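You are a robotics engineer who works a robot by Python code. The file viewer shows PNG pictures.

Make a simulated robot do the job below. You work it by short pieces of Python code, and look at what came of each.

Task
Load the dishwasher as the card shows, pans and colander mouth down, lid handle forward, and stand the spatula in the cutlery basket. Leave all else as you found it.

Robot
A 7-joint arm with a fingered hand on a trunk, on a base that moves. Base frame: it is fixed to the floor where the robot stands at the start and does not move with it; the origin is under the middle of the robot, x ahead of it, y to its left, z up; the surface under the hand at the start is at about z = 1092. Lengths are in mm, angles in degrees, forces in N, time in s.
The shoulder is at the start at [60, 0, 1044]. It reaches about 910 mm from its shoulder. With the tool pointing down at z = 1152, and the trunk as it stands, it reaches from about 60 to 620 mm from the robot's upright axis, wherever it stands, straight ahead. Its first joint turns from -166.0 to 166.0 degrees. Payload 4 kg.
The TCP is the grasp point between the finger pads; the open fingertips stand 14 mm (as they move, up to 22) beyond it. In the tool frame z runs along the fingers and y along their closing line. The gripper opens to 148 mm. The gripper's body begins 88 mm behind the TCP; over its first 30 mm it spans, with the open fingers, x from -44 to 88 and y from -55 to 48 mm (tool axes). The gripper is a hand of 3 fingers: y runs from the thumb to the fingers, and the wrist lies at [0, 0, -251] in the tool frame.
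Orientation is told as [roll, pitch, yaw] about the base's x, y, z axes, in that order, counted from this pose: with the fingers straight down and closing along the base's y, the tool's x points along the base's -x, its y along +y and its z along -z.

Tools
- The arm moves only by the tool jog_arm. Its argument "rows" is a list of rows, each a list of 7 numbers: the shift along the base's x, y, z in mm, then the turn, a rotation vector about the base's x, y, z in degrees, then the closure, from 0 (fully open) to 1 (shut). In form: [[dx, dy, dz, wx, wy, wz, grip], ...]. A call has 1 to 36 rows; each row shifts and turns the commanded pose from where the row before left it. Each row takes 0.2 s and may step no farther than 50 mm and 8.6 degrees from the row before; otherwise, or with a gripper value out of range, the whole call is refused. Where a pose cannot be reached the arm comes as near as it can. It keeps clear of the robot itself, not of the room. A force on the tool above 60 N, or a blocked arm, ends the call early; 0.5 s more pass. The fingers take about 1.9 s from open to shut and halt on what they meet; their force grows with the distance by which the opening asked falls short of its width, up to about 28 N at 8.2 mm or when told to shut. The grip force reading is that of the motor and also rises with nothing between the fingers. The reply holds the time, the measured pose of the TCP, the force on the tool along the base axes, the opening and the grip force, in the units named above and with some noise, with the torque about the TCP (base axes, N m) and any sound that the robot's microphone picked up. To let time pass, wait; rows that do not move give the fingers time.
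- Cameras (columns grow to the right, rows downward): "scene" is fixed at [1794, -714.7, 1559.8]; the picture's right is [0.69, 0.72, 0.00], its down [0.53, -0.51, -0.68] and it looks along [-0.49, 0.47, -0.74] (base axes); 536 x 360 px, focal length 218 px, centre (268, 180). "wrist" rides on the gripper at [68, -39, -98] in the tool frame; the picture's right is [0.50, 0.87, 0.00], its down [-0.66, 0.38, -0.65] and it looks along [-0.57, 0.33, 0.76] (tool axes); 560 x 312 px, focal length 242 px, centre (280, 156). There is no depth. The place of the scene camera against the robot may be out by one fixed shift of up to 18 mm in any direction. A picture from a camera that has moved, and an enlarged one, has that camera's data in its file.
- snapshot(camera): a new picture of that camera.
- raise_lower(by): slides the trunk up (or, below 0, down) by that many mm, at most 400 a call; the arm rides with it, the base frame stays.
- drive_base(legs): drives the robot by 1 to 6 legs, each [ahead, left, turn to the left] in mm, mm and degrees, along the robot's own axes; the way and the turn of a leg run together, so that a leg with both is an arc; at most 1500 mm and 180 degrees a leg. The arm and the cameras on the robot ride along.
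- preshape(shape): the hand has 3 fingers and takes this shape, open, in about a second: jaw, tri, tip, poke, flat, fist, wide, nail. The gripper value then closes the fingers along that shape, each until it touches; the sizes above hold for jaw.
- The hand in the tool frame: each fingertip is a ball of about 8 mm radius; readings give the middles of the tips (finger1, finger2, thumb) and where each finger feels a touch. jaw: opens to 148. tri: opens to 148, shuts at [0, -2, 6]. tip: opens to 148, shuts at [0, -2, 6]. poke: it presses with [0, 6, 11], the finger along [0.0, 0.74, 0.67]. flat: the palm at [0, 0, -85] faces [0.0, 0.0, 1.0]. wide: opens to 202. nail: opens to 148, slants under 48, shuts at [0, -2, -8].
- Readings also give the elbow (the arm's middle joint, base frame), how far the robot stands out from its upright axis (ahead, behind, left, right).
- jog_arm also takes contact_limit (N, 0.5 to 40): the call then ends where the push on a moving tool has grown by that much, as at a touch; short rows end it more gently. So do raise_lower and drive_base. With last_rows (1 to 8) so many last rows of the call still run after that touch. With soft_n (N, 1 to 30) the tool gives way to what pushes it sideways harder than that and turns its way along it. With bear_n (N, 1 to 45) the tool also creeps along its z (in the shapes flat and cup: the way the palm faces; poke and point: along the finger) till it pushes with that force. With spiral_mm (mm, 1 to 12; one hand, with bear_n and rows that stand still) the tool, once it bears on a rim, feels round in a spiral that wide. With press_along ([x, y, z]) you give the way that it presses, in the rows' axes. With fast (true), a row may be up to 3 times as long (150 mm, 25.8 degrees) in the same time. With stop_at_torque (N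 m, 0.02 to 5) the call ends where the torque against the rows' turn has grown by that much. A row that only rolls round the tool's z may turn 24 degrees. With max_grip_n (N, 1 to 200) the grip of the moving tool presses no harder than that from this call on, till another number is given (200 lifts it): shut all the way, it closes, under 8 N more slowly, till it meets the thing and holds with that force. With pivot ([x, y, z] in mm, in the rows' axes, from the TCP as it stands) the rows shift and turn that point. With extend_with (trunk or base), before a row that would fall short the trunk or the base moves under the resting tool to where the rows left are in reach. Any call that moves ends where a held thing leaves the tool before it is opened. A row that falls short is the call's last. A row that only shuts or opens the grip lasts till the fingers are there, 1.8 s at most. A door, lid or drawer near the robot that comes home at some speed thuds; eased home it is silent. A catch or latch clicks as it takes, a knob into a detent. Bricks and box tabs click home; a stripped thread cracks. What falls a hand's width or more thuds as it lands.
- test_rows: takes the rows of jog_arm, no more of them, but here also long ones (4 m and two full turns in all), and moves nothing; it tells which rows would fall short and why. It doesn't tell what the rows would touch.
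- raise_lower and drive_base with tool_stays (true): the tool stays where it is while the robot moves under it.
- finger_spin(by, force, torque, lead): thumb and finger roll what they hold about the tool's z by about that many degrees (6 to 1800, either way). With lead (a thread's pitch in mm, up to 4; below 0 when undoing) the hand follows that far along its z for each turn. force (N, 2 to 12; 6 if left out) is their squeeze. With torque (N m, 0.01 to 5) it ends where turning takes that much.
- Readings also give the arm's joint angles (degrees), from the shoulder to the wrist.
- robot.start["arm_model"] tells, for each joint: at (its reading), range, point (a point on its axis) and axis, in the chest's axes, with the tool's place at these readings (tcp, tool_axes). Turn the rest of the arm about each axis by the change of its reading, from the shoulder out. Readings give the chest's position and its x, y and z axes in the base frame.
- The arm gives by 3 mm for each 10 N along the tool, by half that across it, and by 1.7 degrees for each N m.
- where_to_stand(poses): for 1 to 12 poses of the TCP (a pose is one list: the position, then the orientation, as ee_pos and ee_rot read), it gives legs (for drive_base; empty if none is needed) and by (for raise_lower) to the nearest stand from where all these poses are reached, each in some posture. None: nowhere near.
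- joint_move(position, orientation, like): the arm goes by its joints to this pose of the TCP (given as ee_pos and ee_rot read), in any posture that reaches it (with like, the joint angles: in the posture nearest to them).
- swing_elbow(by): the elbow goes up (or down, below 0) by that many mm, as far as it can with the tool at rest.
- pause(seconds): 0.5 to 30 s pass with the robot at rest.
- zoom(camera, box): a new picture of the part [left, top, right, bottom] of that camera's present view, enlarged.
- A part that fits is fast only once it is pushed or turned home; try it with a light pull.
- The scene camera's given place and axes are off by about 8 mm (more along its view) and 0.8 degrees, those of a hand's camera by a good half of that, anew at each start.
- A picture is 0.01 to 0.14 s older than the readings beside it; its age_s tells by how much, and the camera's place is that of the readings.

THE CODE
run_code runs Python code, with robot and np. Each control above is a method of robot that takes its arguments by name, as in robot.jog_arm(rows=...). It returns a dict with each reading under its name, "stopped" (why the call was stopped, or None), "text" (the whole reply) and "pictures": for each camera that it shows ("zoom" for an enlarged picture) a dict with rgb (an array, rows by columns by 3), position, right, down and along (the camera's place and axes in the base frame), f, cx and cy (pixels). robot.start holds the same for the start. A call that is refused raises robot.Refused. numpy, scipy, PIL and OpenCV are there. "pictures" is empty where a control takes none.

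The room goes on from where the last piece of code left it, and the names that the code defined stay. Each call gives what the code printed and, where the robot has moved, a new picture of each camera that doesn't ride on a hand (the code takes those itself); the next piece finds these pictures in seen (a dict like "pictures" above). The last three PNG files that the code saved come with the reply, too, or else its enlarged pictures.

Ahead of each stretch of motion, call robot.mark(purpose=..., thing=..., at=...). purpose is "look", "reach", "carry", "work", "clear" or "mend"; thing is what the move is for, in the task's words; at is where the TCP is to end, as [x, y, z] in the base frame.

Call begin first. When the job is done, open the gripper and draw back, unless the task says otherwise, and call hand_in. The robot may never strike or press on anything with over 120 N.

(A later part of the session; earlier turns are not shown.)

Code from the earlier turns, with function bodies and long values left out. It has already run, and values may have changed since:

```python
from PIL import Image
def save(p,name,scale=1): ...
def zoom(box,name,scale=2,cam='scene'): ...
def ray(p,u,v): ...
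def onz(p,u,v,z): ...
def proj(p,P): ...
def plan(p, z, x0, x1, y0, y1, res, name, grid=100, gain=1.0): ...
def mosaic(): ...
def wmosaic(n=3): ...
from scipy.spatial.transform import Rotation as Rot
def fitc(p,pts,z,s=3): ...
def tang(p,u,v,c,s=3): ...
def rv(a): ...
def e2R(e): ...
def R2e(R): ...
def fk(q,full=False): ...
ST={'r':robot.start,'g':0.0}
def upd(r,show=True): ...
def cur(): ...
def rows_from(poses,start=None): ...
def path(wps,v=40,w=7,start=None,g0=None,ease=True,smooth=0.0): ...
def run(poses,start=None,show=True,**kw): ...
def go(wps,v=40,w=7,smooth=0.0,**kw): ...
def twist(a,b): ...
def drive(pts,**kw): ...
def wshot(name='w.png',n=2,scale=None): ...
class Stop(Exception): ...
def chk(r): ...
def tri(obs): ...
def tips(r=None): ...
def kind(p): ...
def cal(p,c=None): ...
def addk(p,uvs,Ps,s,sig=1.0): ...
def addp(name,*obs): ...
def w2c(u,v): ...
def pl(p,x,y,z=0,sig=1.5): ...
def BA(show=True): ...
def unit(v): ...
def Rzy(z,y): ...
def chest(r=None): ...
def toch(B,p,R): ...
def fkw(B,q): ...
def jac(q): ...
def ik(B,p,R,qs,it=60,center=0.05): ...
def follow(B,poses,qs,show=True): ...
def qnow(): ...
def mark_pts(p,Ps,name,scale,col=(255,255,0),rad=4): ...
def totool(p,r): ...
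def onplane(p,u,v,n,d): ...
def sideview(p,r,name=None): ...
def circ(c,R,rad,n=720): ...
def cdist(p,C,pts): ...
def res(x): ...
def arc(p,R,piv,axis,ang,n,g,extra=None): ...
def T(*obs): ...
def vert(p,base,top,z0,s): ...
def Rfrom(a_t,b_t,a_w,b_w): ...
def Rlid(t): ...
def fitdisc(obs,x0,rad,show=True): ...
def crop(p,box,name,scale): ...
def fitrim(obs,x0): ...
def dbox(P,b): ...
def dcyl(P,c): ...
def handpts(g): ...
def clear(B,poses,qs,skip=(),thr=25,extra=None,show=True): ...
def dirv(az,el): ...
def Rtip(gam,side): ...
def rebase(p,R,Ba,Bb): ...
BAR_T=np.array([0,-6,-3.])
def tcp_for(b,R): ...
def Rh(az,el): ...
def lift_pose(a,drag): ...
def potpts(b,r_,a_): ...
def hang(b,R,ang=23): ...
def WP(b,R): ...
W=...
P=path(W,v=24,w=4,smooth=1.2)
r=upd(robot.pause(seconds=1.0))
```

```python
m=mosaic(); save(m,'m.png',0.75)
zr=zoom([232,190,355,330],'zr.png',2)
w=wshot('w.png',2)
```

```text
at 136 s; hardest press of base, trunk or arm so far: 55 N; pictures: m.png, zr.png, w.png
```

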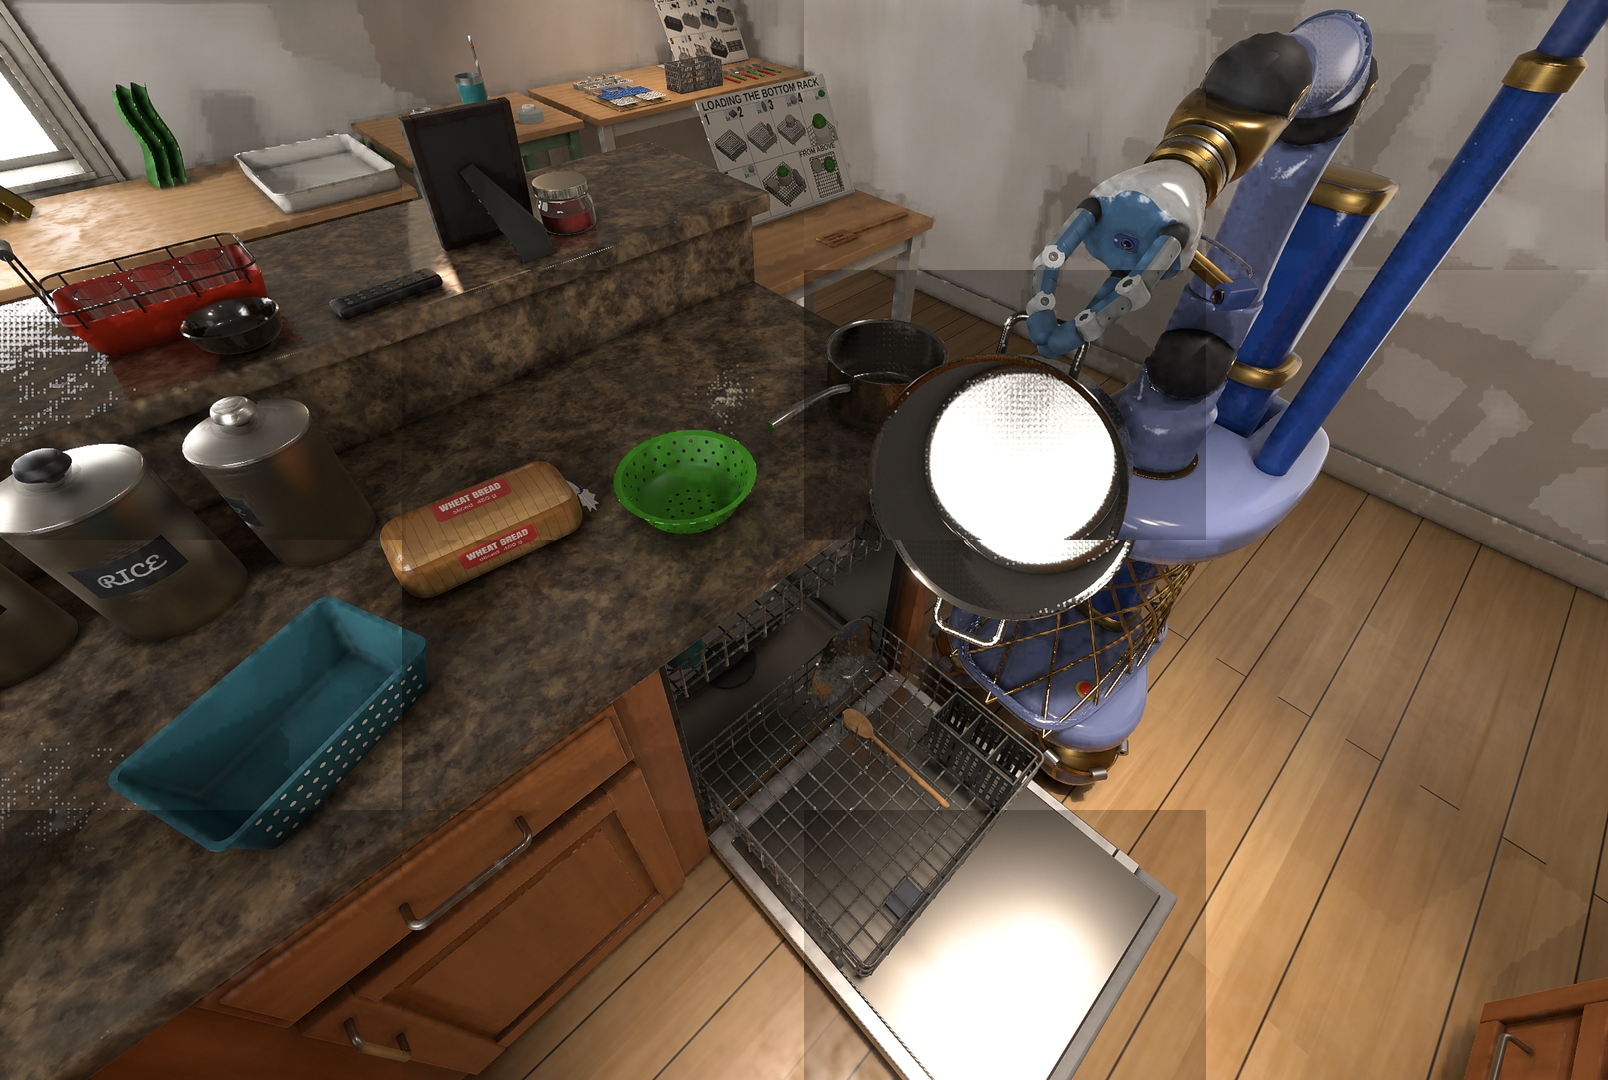

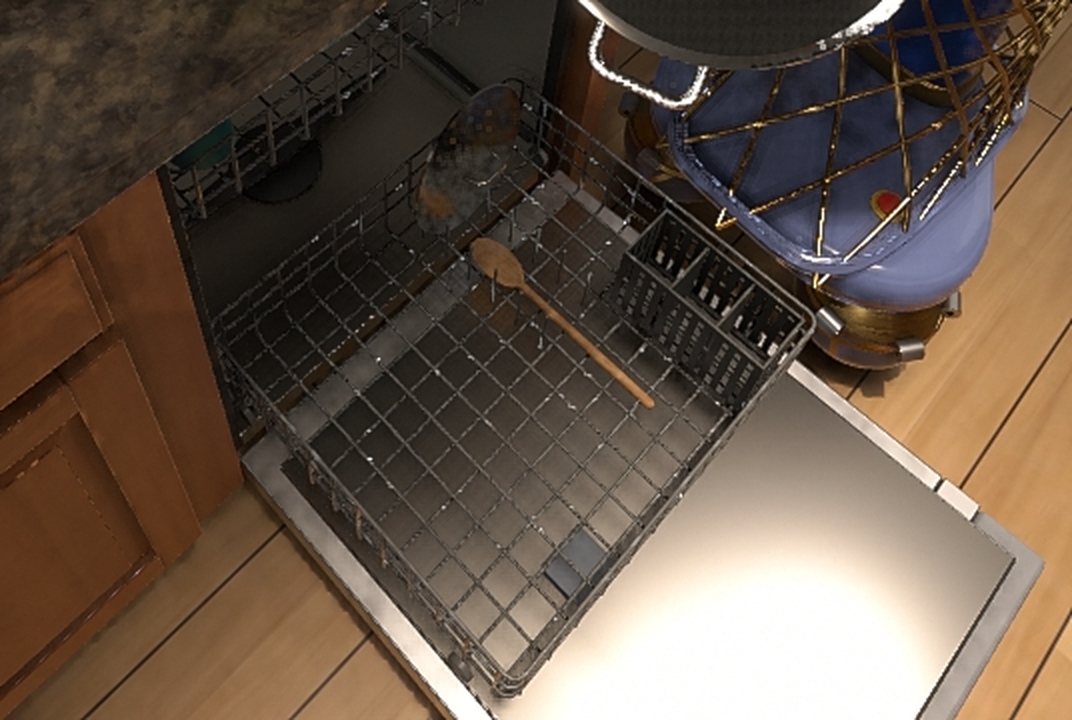

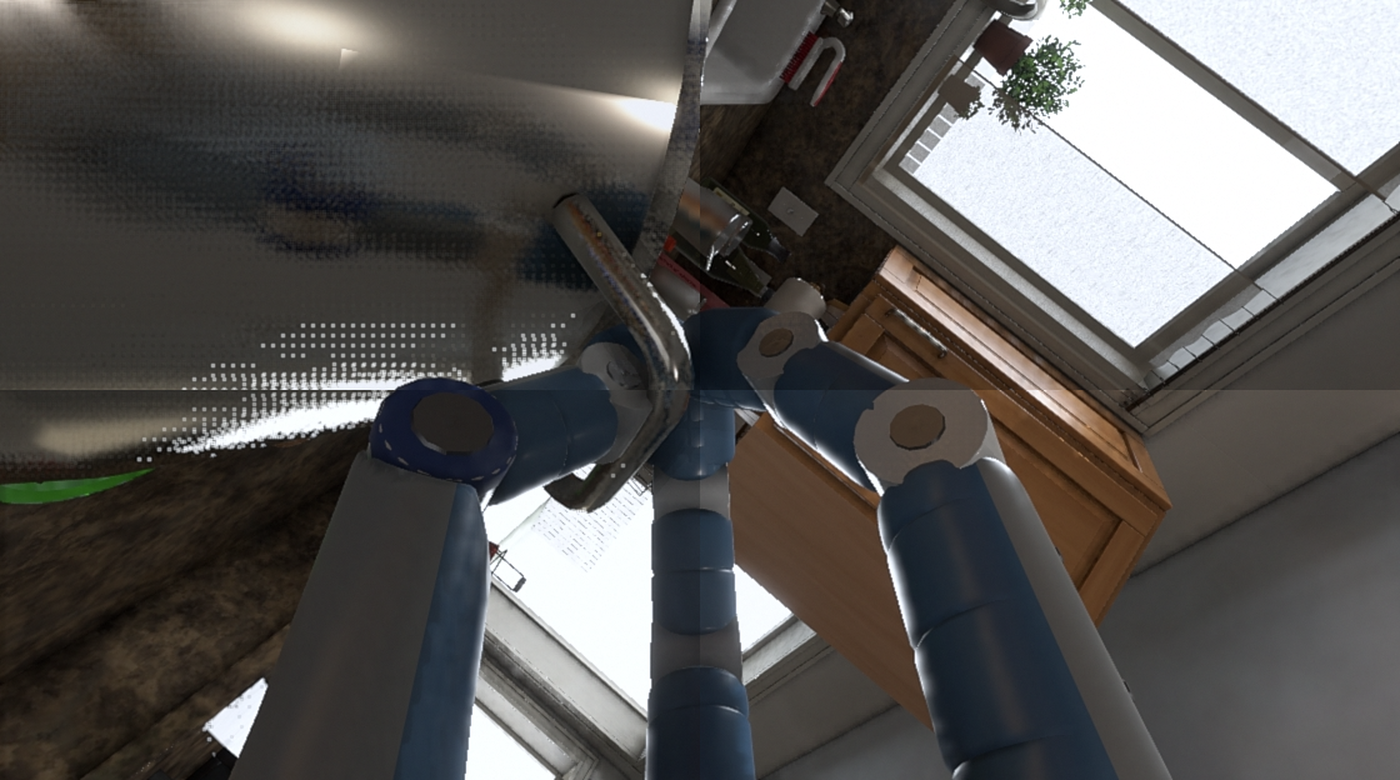

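```python
zp=zoom([275,85,405,225],'zp.png',3)
zh=zoom([325,70,395,130],'zh.png',2)
print(zp['rgb'].shape, ST['r']['ee_pos'])
```

```text
(360, 536, 3) [1600.5, -265.2, 1317.4]
at 138 s; hardest press of base, trunk or arm so far: 55 N; pictures: zp.png, zh.png
```

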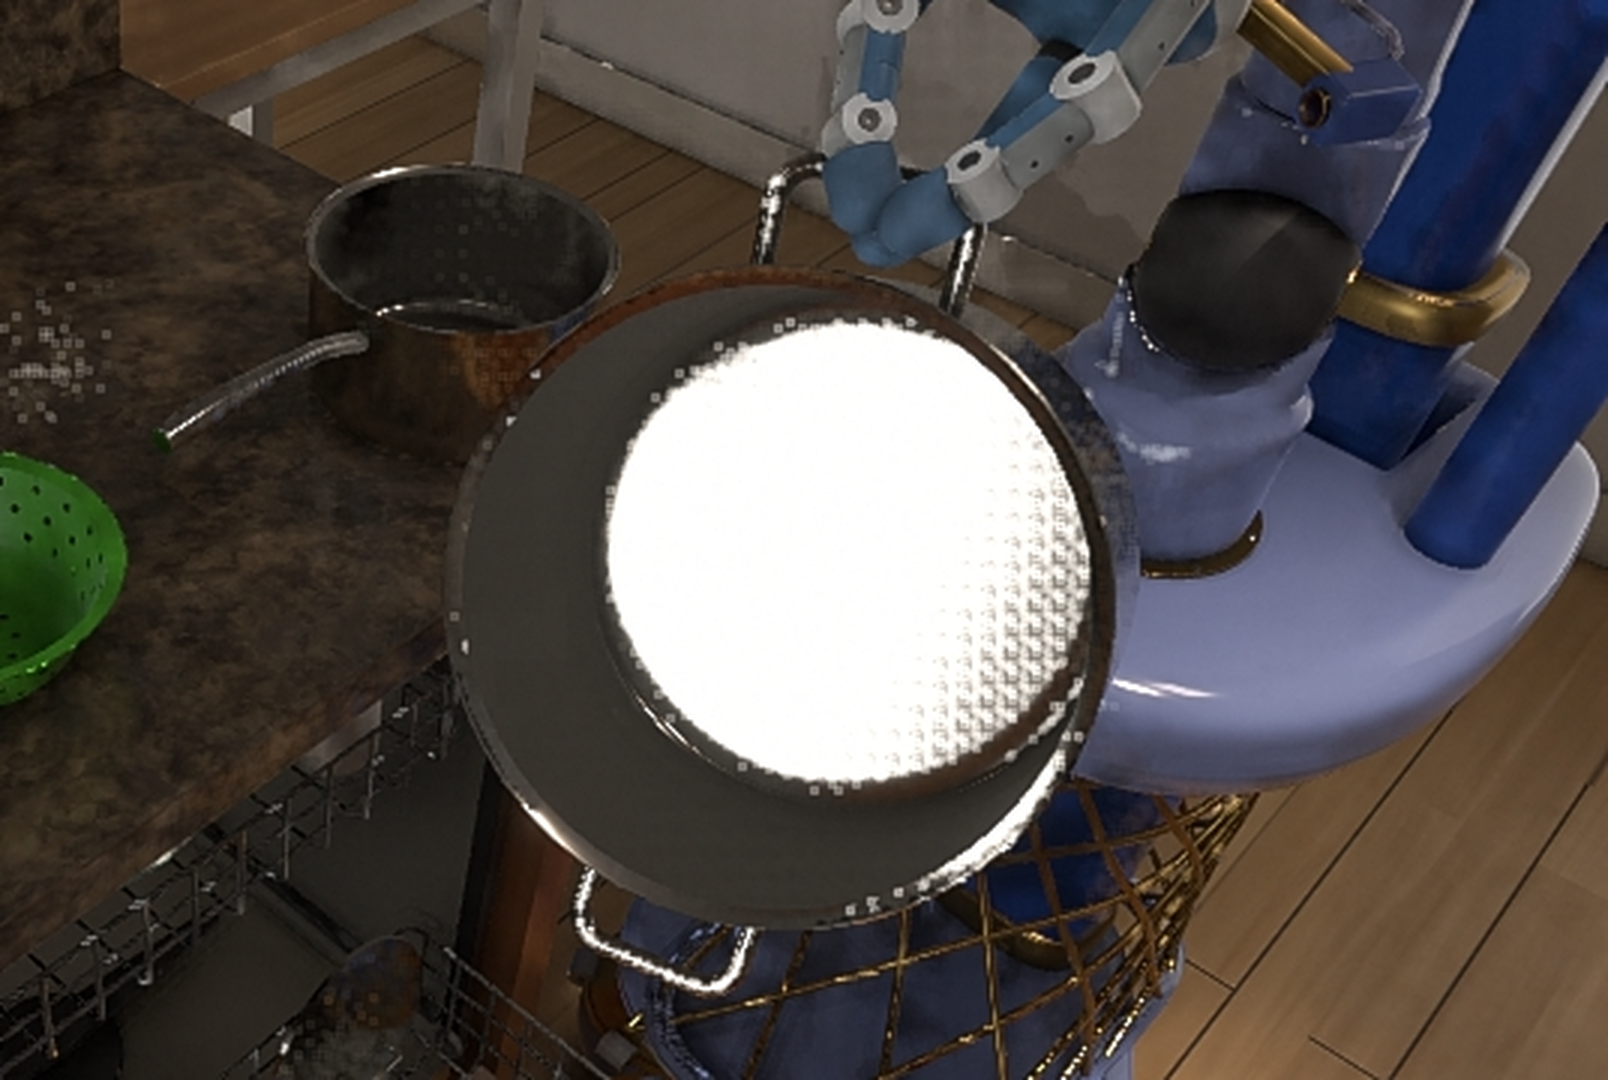

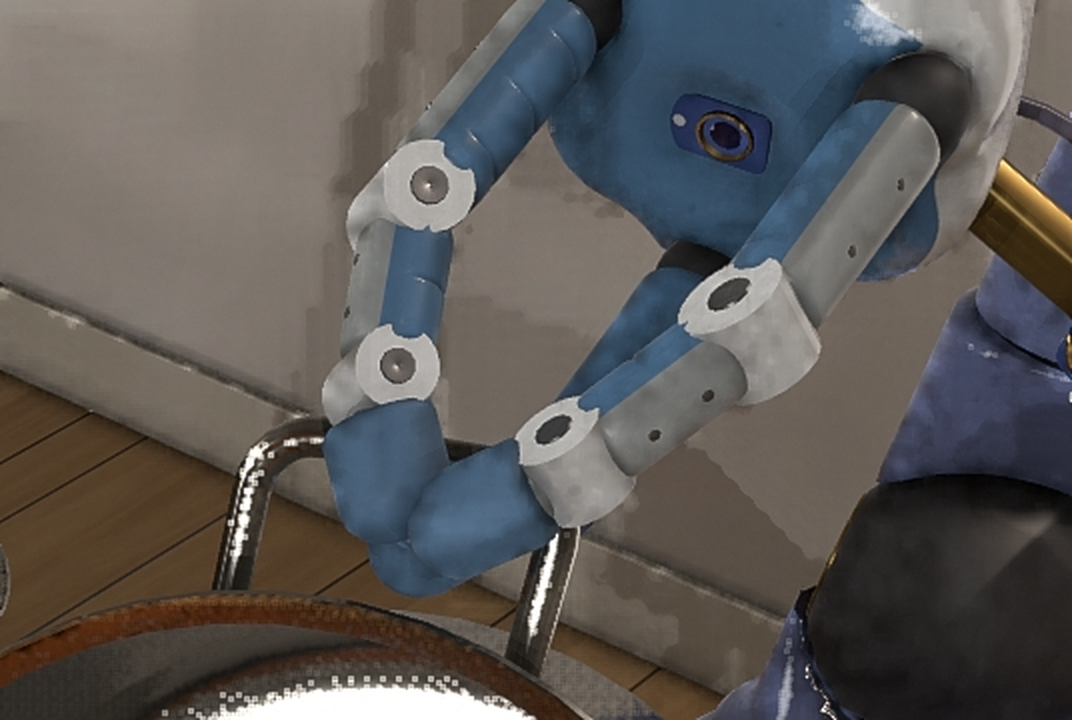

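```python
rim=[(445,580),(470,455),(540,355),(640,290),(760,265),(880,278),(1000,335),(1080,430),(1115,560),(1110,680),(1060,800),(980,875),(880,918),(780,930),(660,905),(560,850),(480,735)]
p,R=cur(); a0=np.array([0,-np.cos(np.radians(22)),np.sin(np.radians(22))]); r0=np.array([0,np.sin(np.radians(22)),np.cos(np.radians(22))])
c0=p+R@np.array([0,-6,-12])-137*r0+11*a0; print(c0)
Rn0=np.c_[np.cross(r0,a0),r0,a0]
c,Rn=fitdisc([(zp,rim,3,1)],(c0,Rn0),109)
pc=cal(zp); n=Rn[:,2]
def onpl(pc,u,v,c,n):
    o,d=ray(pc,u,v); return o+d*((c-o)@n)/(d@n)
ch=c-11*n
for uv in [(650,965),(590,935),(715,990),(765,260),(955,310),(785,175),(820,162)]:
    X=onpl(pc,uv[0]/3,uv[1]/3,ch,n); print(uv,X.round(1),np.linalg.norm(X-ch).round(1),(R.T@(X-p)).round(1))
```

```text
[1600.35954441 -313.30809468 1194.80904844]
centre [1615.8 -316.1 1192. ] n [ 0.139 -0.884  0.447] rms 1.0
(650, 965) [1641.4 -363.5 1065.6] 136.9 [  39.9 -176.3  205. ]
(590, 935) [1617.8 -367.8 1064.4] 137.3 [  16.3 -175.5  209.2]
(715, 990) [1664.8 -358.  1069.3] 138.1 [  63.3 -175.6  198.7]
(765, 260) [1566.1 -268.1 1277.8] 109.6 [-34.5 -33.8  20.8]
(955, 310) [1624.7 -256.6 1282.3] 108.0 [ 24.2 -34.9   9.1]
(785, 175) [1560.  -257.6 1300.4] 134.9 [-40.5 -18.7   0.9]
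(820, 162) [1568.  -253.3 1306.4] 138.6 [-32.3 -15.4  -5.6]
at 138 s; hardest press of base, trunk or arm so far: 55 N; pictures: none, as the robot has not moved
```

```python
B=chest(); B[3]-=400
p,R=cur(); p0=p-np.array([0,0,400]); b0=p0+R@BAR_T
def Rpot(yaw,gam,side): return rv([0,0,yaw])@Rtip(gam,side)
print(R2e(Rpot(-90,-62,0)),R2e(R))
def sm(s): return s*s*(3-2*s)
def legA(n=22):
    out=[]
    for i in range(1,n+1):
        s=sm(i/n)
        Rr=Rpot(-89.4*(1-s),-62+92*s,8*s)
        b=b0*(1-s)+np.array([1440,-345,610])*s+np.array([60,0,0])*np.sin(np.pi*s)
        out.append(WP(b,Rr))
    return out
PA=legA()
def ex(i,p,R):
    t=R[:,0].copy(); t[2]=0; t=unit(t); f=R[:,1]*0+np.cross([0,0,1.],t)
    if f@R[:,1]<0: f=-f
    an=np.radians(24); a_=f*np.cos(an)+np.array([0,0,np.sin(an)]); r_=-f*np.sin(an)+np.array([0,0,np.cos(an)])
    return potpts(p+R@BAR_T,r_,a_)
Q=clear(B,PA,qnow(),thr=60,extra=ex)
print(Q[::3].round(0))
PB=path([WP([1400,-345,545],Rtip(30,8)),WP([1312,-345,485],Rtip(30,8))],v=25,start=PA[-1][:2],g0=1)
Q2=clear(B,PB,Q[-1],thr=60,extra=ex)
rows=rows_from(PA,(p0,R)); print(np.abs(np.array(rows)).max(0), max(np.linalg.norm(r[3:6]) for r in rows))
```

```text
[ 62.   0. 180.] [  62.1    0.  -179.4]
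worst 14.1 end [-11.  52. -17.  47. -16.  73. -92.] min [-17.  -2. -19.   3. -16.  32. -92.] max [ -3.  65.  -6.  89.  20. 111.   6.] elbow [1593.   14.  824.]
  n 22 close: {}
[[-17.  -2.  -8.  89.  -6.  32.   6.]
 [-15.   3. -10.  83.   9.  41. -11.]
 [-10.  14. -10.  69.  20.  60. -29.]
 [ -5.  32.  -7.  45.  17.  84. -42.]
 [ -3.  60.  -7.   3.   8. 111. -59.]
 [ -5.  65. -15.   5.  -0. 106. -80.]
 [-11.  54. -19.  38. -10.  82. -90.]
 [-11.  52. -17.  47. -16.  73. -92.]]
worst 0.0 end [  4.  60.  -7.  52. -25.  56. -92.] min [-10.  52. -16.  48. -25.  56. -92.] max [  4.  60.  -7.  54. -17.  71. -90.] elbow [1518.   -6.  779.]
  n 9 close: {'rackL': (28, 'held', 8), 'lid': (32, 'held', 8), 'cabL': (54, 'held', 8), 'rackfloor': (20, 'held', 8), 'upper': (37, 'thumb2', 8), 'rackB': (18, 'held', 8)}
[17.69316767  5.30619257 21.36014898  4.95500412  5.41954585  5.95133692  1.        ] 8.652479445060617
at 138 s; hardest press of base, trunk or arm so far: 55 N; pictures: none, as the robot has not moved
```

```python
def legA(n=26):
    out=[]
    for i in range(1,n+1):
        u=i/n; s=sm(u); sz=sm(min(1,u*1.35))
        Rr=Rpot(-89.4*(1-s),-62+92*s,8*s)
        b=b0*(1-s)+np.array([1440,-345,610])*s+np.array([40,70,0])*np.sin(np.pi*s)
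        b[2]=b0[2]*(1-sz)+615*sz
        out.append(WP(b,Rr))
    return out
PA=legA()
Q=clear(B,PA,qnow(),thr=60,extra=ex)
print(Q[::3].round(0))
rows=rows_from(PA,(p0,R)); print(np.abs(np.array(rows)).max(0), max(np.linalg.norm(r[3:6]) for r in rows))
```

```text
worst 0.0 end [ -8.  51.  -9.  46. -23.  75. -89.] min [-17.  -2. -14.  46. -23.  32. -89.] max [-8. 51. -7. 91. 22. 79.  7.] elbow [1582.   15.  826.]
  n 26 close: {}
[[-17.  -2.  -7.  89.  -6.  32.   7.]
 [-16.  -2. -10.  91.   6.  35.  -8.]
 [-14.   2. -13.  91.  19.  45. -28.]
 [-11.   9. -14.  87.  22.  58. -44.]
 [ -8.  21. -12.  79.  16.  68. -56.]
 [ -8.  33. -10.  67.   4.  75. -67.]
 [ -8.  43. -10.  55.  -8.  78. -77.]
 [ -8.  49. -10.  48. -17.  78. -86.]
 [ -8.  51.  -9.  46. -23.  75. -89.]]
[12.72417431 11.96811247 23.79355477  4.1922806   4.57595128  5.03741773  1.        ] 7.324962655680961
at 138 s; hardest press of base, trunk or arm so far: 55 N; pictures: none, as the robot has not moved
```

```python
robot.mark(purpose='carry',thing='pot',at=[1440,-345,615])
r=upd(robot.raise_lower(by=-400))
if not r['stopped']:
    p0,R0=cur(); b0=p0+R0@BAR_T
    PA=legA()
    r=run(PA)
zp=zoom([245,170,365,290],'zp.png',3)
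w=wshot('w.png',2)
```

```text
t 143.4 stop None pos [1600.4, -266.5, 918.5] rot [62.1, 0.0, -179.4] F [0.0, -0.4, -9.8] M [-0.17, -0.04, 0.01] open 3.3 gf 28.2
   q [-17.3, -2.3, -8.0, 89.4, -7.4, 31.0, 8.1] base [1576.7, 359.4, -94.6] chest z 645.0 out [637.0, 338.0, 340.0, 313.0]
   extra {'touch': [None, None, [-0.9, -15.7, -13.7]], 'hardest press of base, trunk or arm so far': '55 N', 'stops so far': 2}
Traceback (most recent call last):
  File "code70", line 6, in <module>
    r=run(PA)
  File "code10", line 50, in run
    r=upd(robot.jog_arm(rows=rows[i:i+36],**kw),show);
          ~~~~~~~~~~~~~^^^^^^^^^^^^^^^^^^^^^^^^
Refused: row 1 steps farther than a row can; nothing moved
at 144 s; hardest press of base, trunk or arm so far: 55 N; pictures: scene
```

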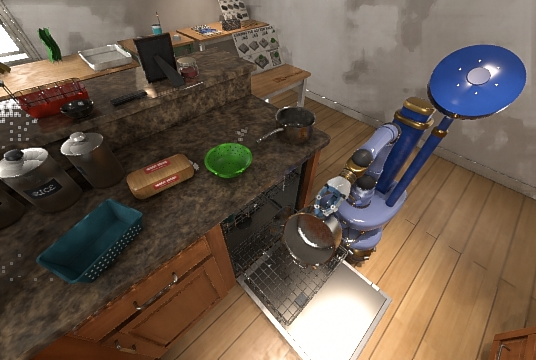

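```python
import types
used=set()
for k,v in list(globals().items()):
    if isinstance(v,types.FunctionType):
        def names(c):
            s=set(c.co_names)
            for x in c.co_consts:
                if isinstance(x,types.CodeType): s|=names(x)
            return s
        for nme in names(v.__code__):
            if nme in globals() and not callable(globals()[nme]) and not isinstance(globals()[nme],types.ModuleType): used.add((nme,k))
import collections
d=collections.defaultdict(list)
for a,b in used: d[a].append(b)
print(dict(d))
```

```text
{'ST': ['tips', 'run', 'drive', 'cur', 'path', 'chest', '_upd', 'upd', 'qnow'], 'robot': ['mosaic', 'run', 'drive', 'wshot', 'wmosaic', 'zoom'], 'AX': ['jac', 'fk'], 'c_': ['fitc', 'dcyl', 'circ', 'Rfrom', 'Rzy', 'cal'], 'BAR_T': ['tcp_for', 'ex'], 'zl3': ['res'], 'R0': ['e2R', 'R2e'], 'PT': ['jac', 'fk'], 'KNOWN': ['addk', 'BA'], 'LOG': ['upd', '_upd'], 'W2': ['w2c'], 'Pv': ['lift_pose'], 'CAL': ['cal', 'BA'], 'PTS': ['BA', 'addp'], 'TCP0': ['jac', 'fk'], 'q0': ['jac', 'fk'], 'W5': ['res'], 'CYL': ['clear'], 'RT0': ['jac', 'fk'], 'BOX': ['clear'], 'ZERO': ['BA'], 'LID': ['res'], 'u0': ['lift_pose'], 'RNG': ['ik'], 'b0': ['legA']}
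at 144 s; hardest press of base, trunk or arm so far: 55 N; pictures: none, as the robot has not moved
```

```python
R0=np.diag([-1.,1,-1])
p0,Rc=cur(); b0=p0+Rc@BAR_T
print(np.degrees(Rot.from_matrix(Rc@Rpot(-89.4,-62,0).T).magnitude()))
PA=legA()
rows=rows_from(PA); print(np.round(rows[0],1),np.round(rows[12],1))
assert np.abs(rows[0][:6]).max()<3
r=run(PA)
zp=zoom([245,170,365,290],'zp.png',3)
w=wshot('w.png',2)
```

```text
0.1000000000000183
[-0.1  0.6 -2.4  0.5  0.   0.4  1. ] [ -8.2  -3.3 -21.9   3.6   3.9   5.    1. ]
t 152.1 stop None pos [1443.5, -344.9, 606.2] rot [-30.0, -6.9, -86.1] F [-0.4, 0.4, -3.9] M [0.03, -0.16, 0.0] open 3.3 gf 27.6
   q [-10.8, 51.3, -16.6, 47.3, -16.8, 72.8, -91.6] base [1576.7, 359.4, -94.6] chest z 645.0 out [752.0, 338.0, 339.0, 313.0]
   extra {'touch': [None, [-21.2, 2.0, -7.3], [-0.2, -8.1, -1.6]], "joints allow a turn about the tool's z of": [280.0, -90.0], 'hardest press of base, trunk or arm so far': '55 N', 'stops so far': 2}
at 152 s; hardest press of base, trunk or arm so far: 55 N; pictures: scene, zp.png, w.png
```

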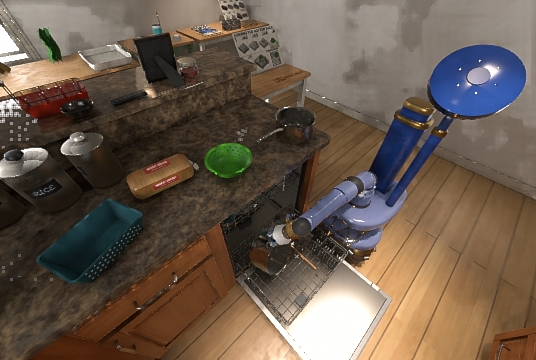

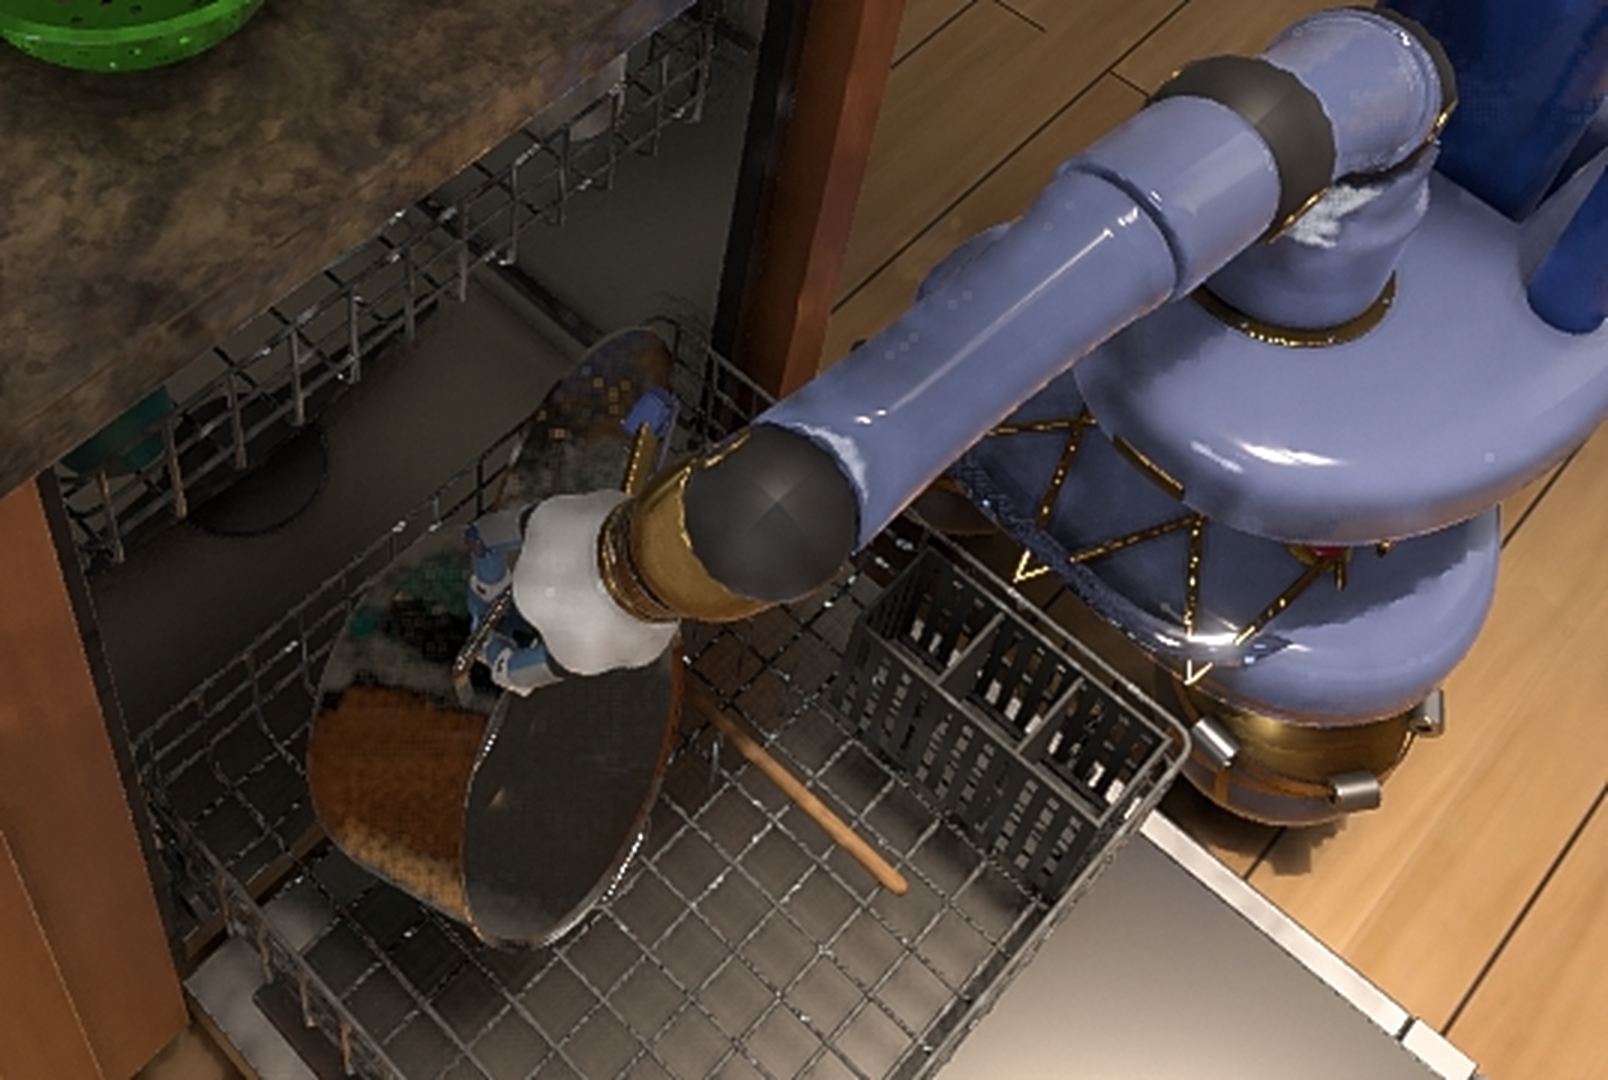

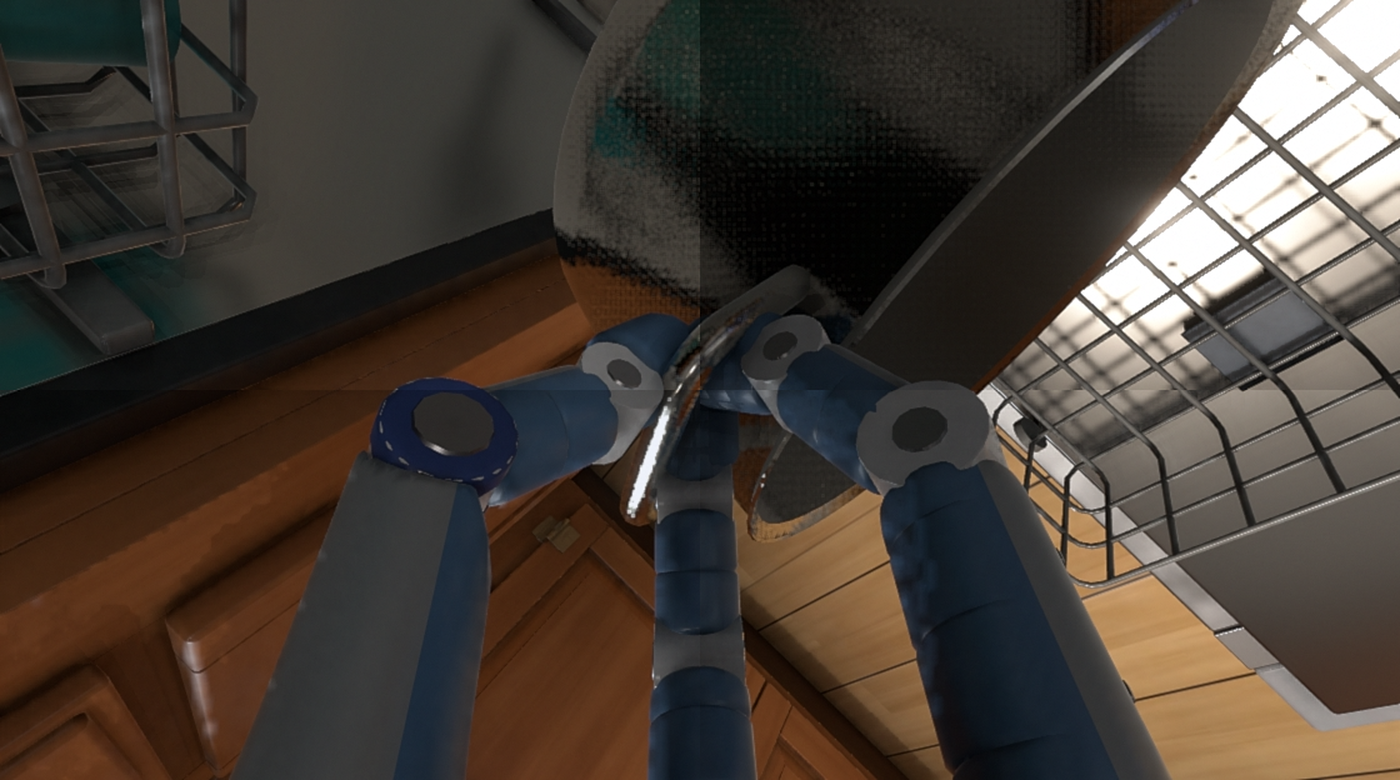

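```python
zq=zoom([252,222,300,280],'zq.png',3)
w1=robot.snapshot(camera='wrist')['pictures']['wrist']; save(w1,'w1.png',2.5)
```

```text
at 152 s; hardest press of base, trunk or arm so far: 55 N; pictures: zq.png, w1.png
```

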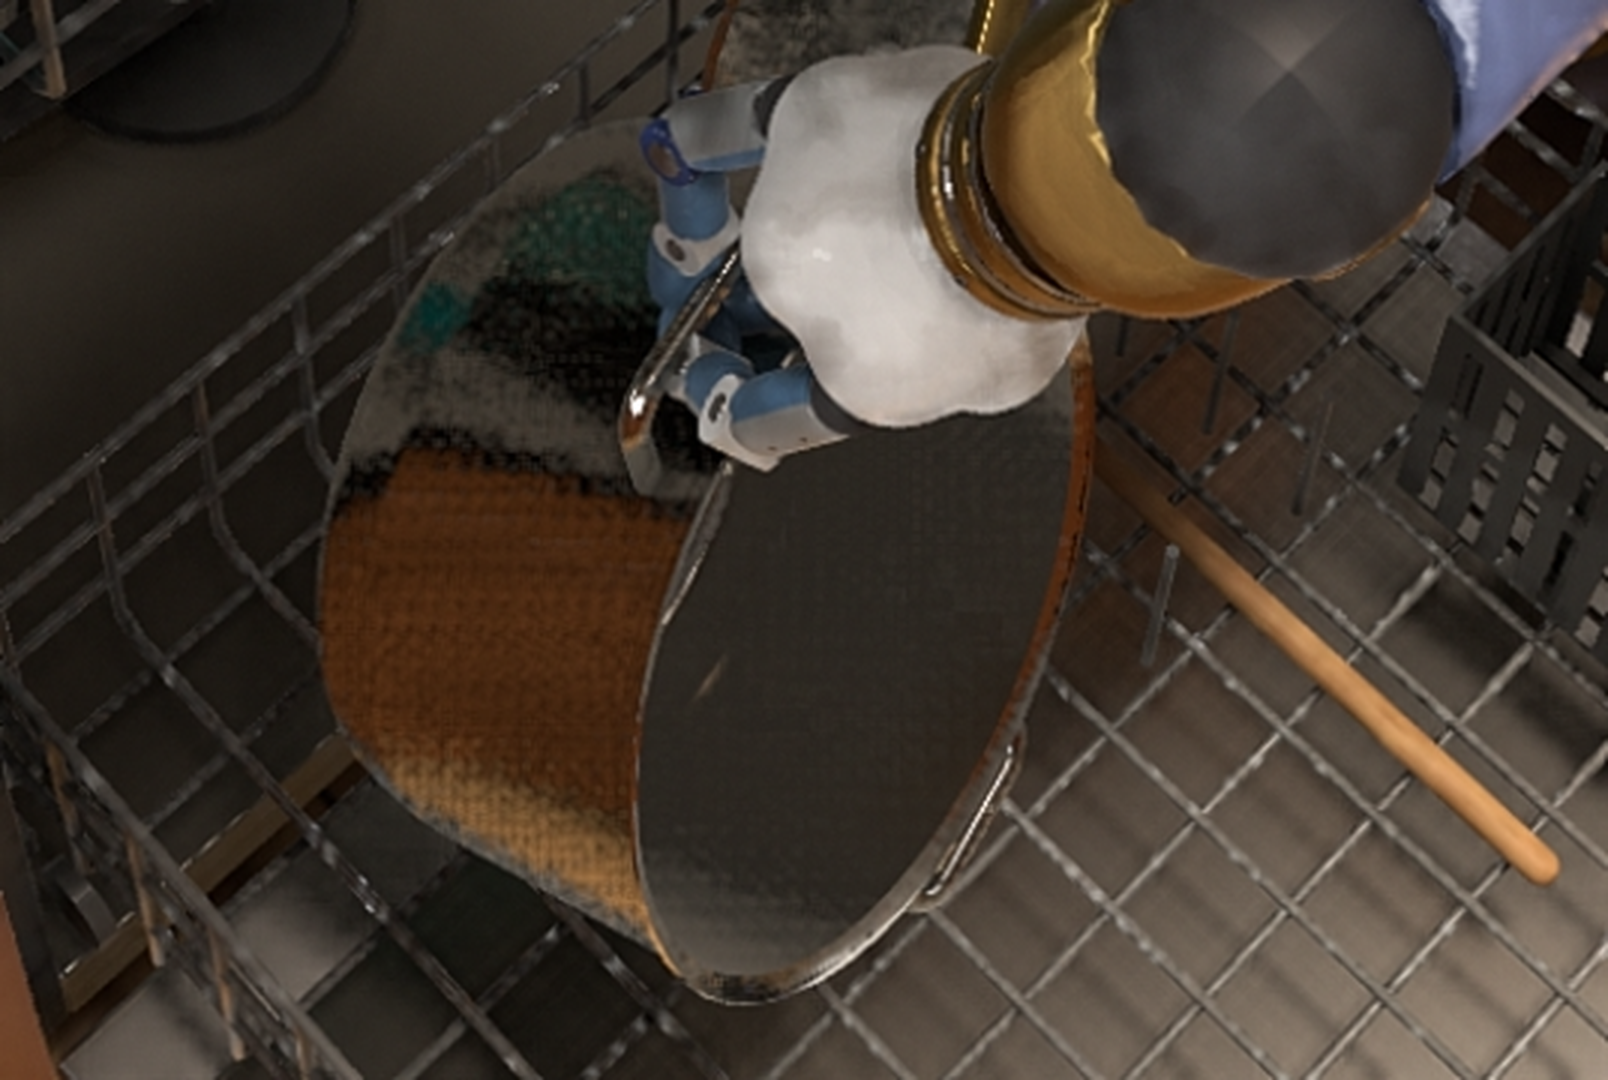

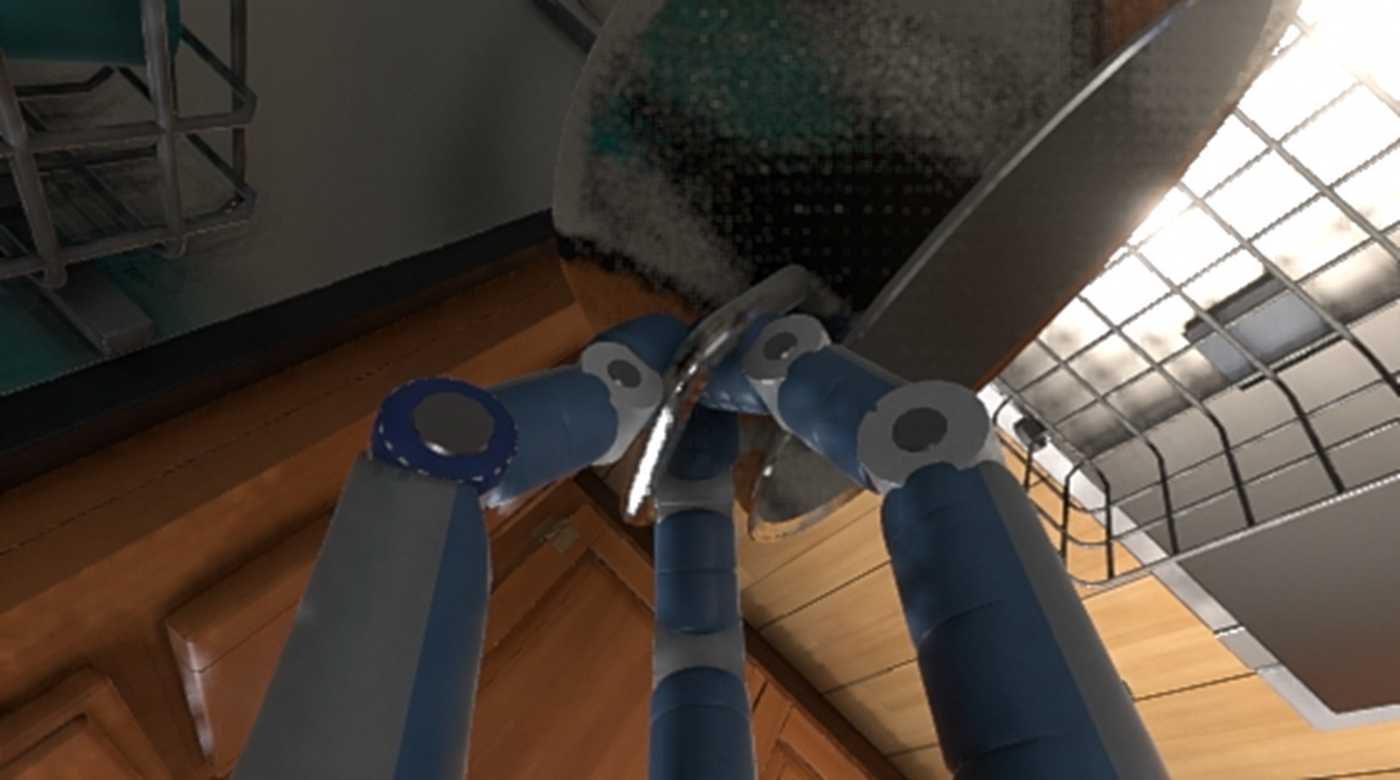

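```python
rimq=[(715,480),(660,620),(636,730),(633,830),(648,930),(690,990),(745,1005),(820,985),(900,915),(1030,720),(1072,590),(1090,480),(1092,380)]
rimw=[(855,325),(920,245),(1000,160),(1080,88),(1170,15),(1290,25),(1240,110),(1120,250),(1000,375),(850,500),(790,535),(752,530),(752,490)]
p,R=cur(); a0=np.array([np.cos(np.radians(22)),0,np.sin(np.radians(22))]); r0=np.array([-np.sin(np.radians(22)),0,np.cos(np.radians(22))])
c0=p+R@BAR_T-137*r0+11*a0; print(c0)
c,Rn=fitdisc([(zq,rimq,3,1),(w1,rimw,2.5,1)],(c0,np.c_[np.cross(r0,a0),r0,a0]),109)
n=Rn[:,2]; ch=c-11*n; pc=cal(zq)
for uv in [(930,900),(1015,745),(632,415),(640,488),(735,255)]:
    X=onpl(pc,uv[0]/3,uv[1]/3,ch,n); print(uv,X.round(1),np.linalg.norm(X-ch).round(1),(R.T@(X-p)).round(1))
print('yaw',np.degrees(np.arctan2(n[1],n[0])),'tilt',np.degrees(np.arcsin(n[2])))
mark_pts(zq,circ(c,Rn,109,40),'a.png',2); mark_pts(w1,circ(c,Rn,109,60),'b.png',2)
```

```text
[1501.28678986 -344.48041711  488.85401571]
centre [1494.7 -330.2  489.8] n [0.921 0.197 0.336] rms 1.24
(930, 900) [1531.4 -336.8  360.2] 134.4 [ 31.7 198.4 167.1]
(1015, 745) [1518.7 -287.1  366.1] 132.8 [ 81.  184.4 161.5]
(632, 415) [1450.3 -381.8  609.1] 136.9 [-37.3   4.5  -0.8]
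(640, 488) [1458.9 -386.9  588.8] 119.0 [-40.5  22.   13.2]
(735, 255) [1438.3 -333.7  614. ] 136.0 [10.5 -8.4 -5.7]
yaw 12.055933413172061 tilt 19.611578478260796
at 152 s; hardest press of base, trunk or arm so far: 55 N; pictures: a.png, b.png
```

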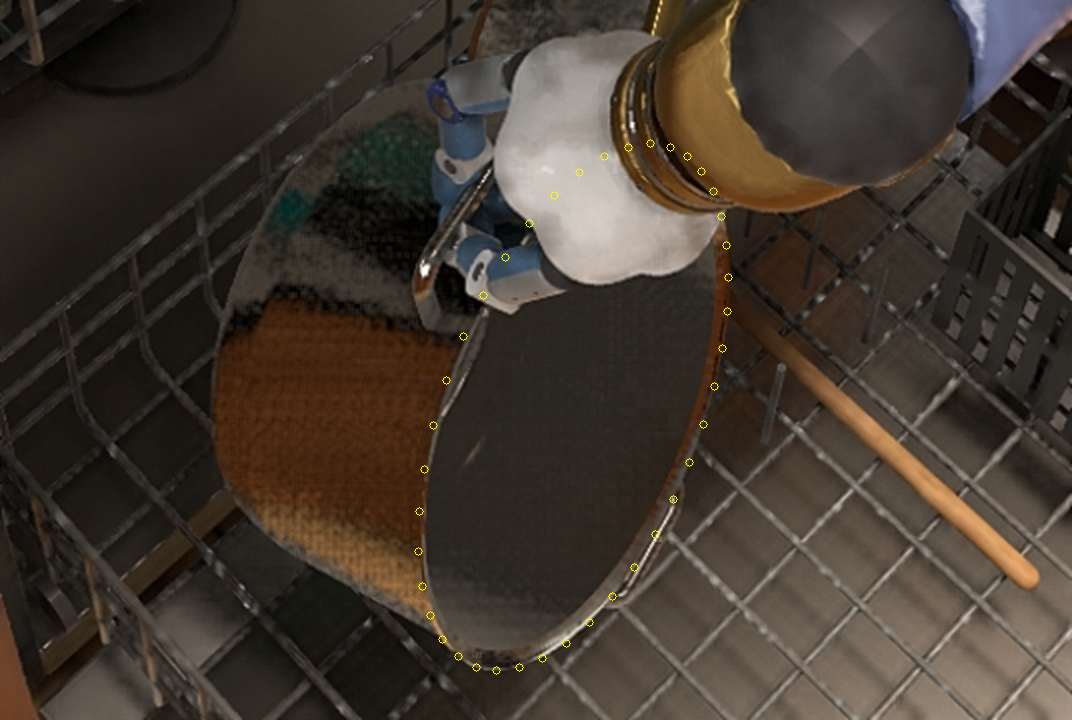

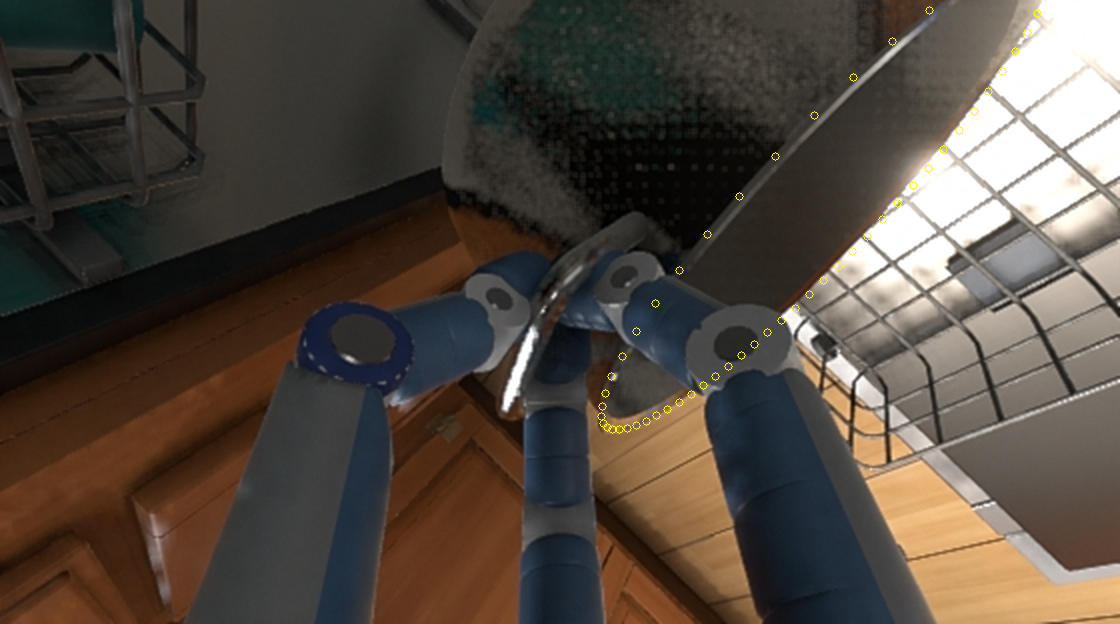

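```python
def Rt(gam,side): return Rtip(gam,side)@rv([0,0,14])
B=chest()
print((Rt(30,8)@unit([1,-.28,-.11])).round(2))
PB=path([WP([1395,-354,545],Rt(30,8)),WP([1335,-354,500],Rt(30,8)),WP([1319,-354,478],Rt(30,8)),WP([1319,-354,456],Rt(30,8))],v=16,smooth=1.0)
Q2=clear(B,PB,qnow(),thr=40,extra=ex)
piv=np.array([1408,-338,208.])
def arc(r1,r2,n,L=266):
    out=[]
    for i in range(1,n+1):
        s=sm(i/n)*0.5+0.5*i/n; rho=r1+(r2-r1)*s; k=np.clip((rho+20)/82,0,1)
        b=piv+L*np.array([np.sin(np.radians(rho)),0,np.cos(np.radians(rho))]); b[1]=-354+12*k
        out.append(WP(b,Rt(30+18*k**2,8+6*k)))
    return out
PC=arc(-19.5,62,20)
def ex2(i,p,R):
    b=p+R@BAR_T; r_=unit((b-piv)*[1,0,1]); a_=np.array([r_[2],0,-r_[0]]); return potpts(b,r_,a_)
Q3=clear(B,PC,Q2[-1],thr=40,extra=ex2)
print(PB[-1][0],PC[0][0],PC[-1][0])
print(robot.test_rows(rows=rows_from(PB+PC)[:36])['text'])
```

```text
[-0.04  1.   -0.02]
worst 0.0 end [  3.  65.  -9.  48. -23.  55. -77.] min [-10.  52. -16.  48. -23.  55. -90.] max [  3.  65.  -9.  49. -17.  72. -77.] elbow [1523.  -18.  756.]
  n 14 close: {'rackL': (11, 'held', 13), 'rackfloor': (-9, 'held', 13), 'lid': (37, 'held', 13), 'rackB': (8, 'held', 13), 'cabL': (38, 'held', 12), 'door': (35, 'held', 13)}
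worst 0.0 end [-33.  88. -18.  33. -33.  71. -41.] min [-33.  58. -18.  33. -33.  55. -76.] max [  2.  88.  -9.  61. -24.  71. -41.] elbow [1724.   -3.  620.]
  n 20 close: {'rackB': (15, 'held', 0), 'rackL': (21, 'held', 0), 'rackfloor': (-8, 'held', 1), 'door': (36, 'held', 1), 'lid': (38, 'held', 5), 'rackF': (13, 'f12', 19)}
[1322.65740945 -355.85492447  450.69127027] [1333.14653316 -355.45035319  456.8449459 ] [1644.85733703 -344.13418038  326.84022055]
every row is in reach
fingertips at the last pose, as now bent (base frame): [[1643.0, -340.0, 327.0], [1643.0, -348.0, 329.0], [1637.0, -342.0, 334.0]]
at 152 s; hardest press of base, trunk or arm so far: 55 N; pictures: scene
```

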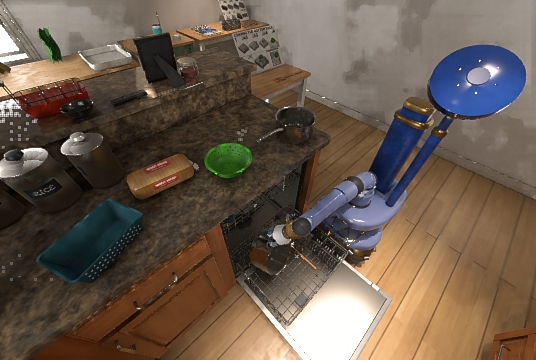

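```python
robot.mark(purpose='carry',thing='pot',at=[1323,-356,451])
PB=path([WP([1395,-352,545],Rt(30,8)),WP([1335,-352,500],Rt(30,8)),WP([1321,-352,478],Rt(30,8)),WP([1321,-352,456],Rt(30,8))],v=14,smooth=1.0)
r=run(PB)
zq=zoom([238,215,310,290],'zq.png',3)
w1=wshot('w1.png',2)
```

```text
t 155.6 stop None pos [1324.1, -351.8, 450.7] rot [-28.4, -13.7, -98.2] F [-0.9, -0.3, -3.8] M [0.07, -0.17, -0.01] open 3.1 gf 28.1
   q [-0.7, 64.6, -17.7, 50.0, -15.0, 53.4, -80.5] base [1576.7, 359.4, -94.6] chest z 645.0 out [772.0, 338.0, 339.0, 313.0]
   extra {'touch': [None, None, [1.5, -7.7, -1.1]], "joints allow a turn about the tool's z of": [280.0, -100.0], 'hardest press of base, trunk or arm so far': '55 N', 'stops so far': 2}
at 156 s; hardest press of base, trunk or arm so far: 55 N; pictures: scene, zq.png, w1.png
```

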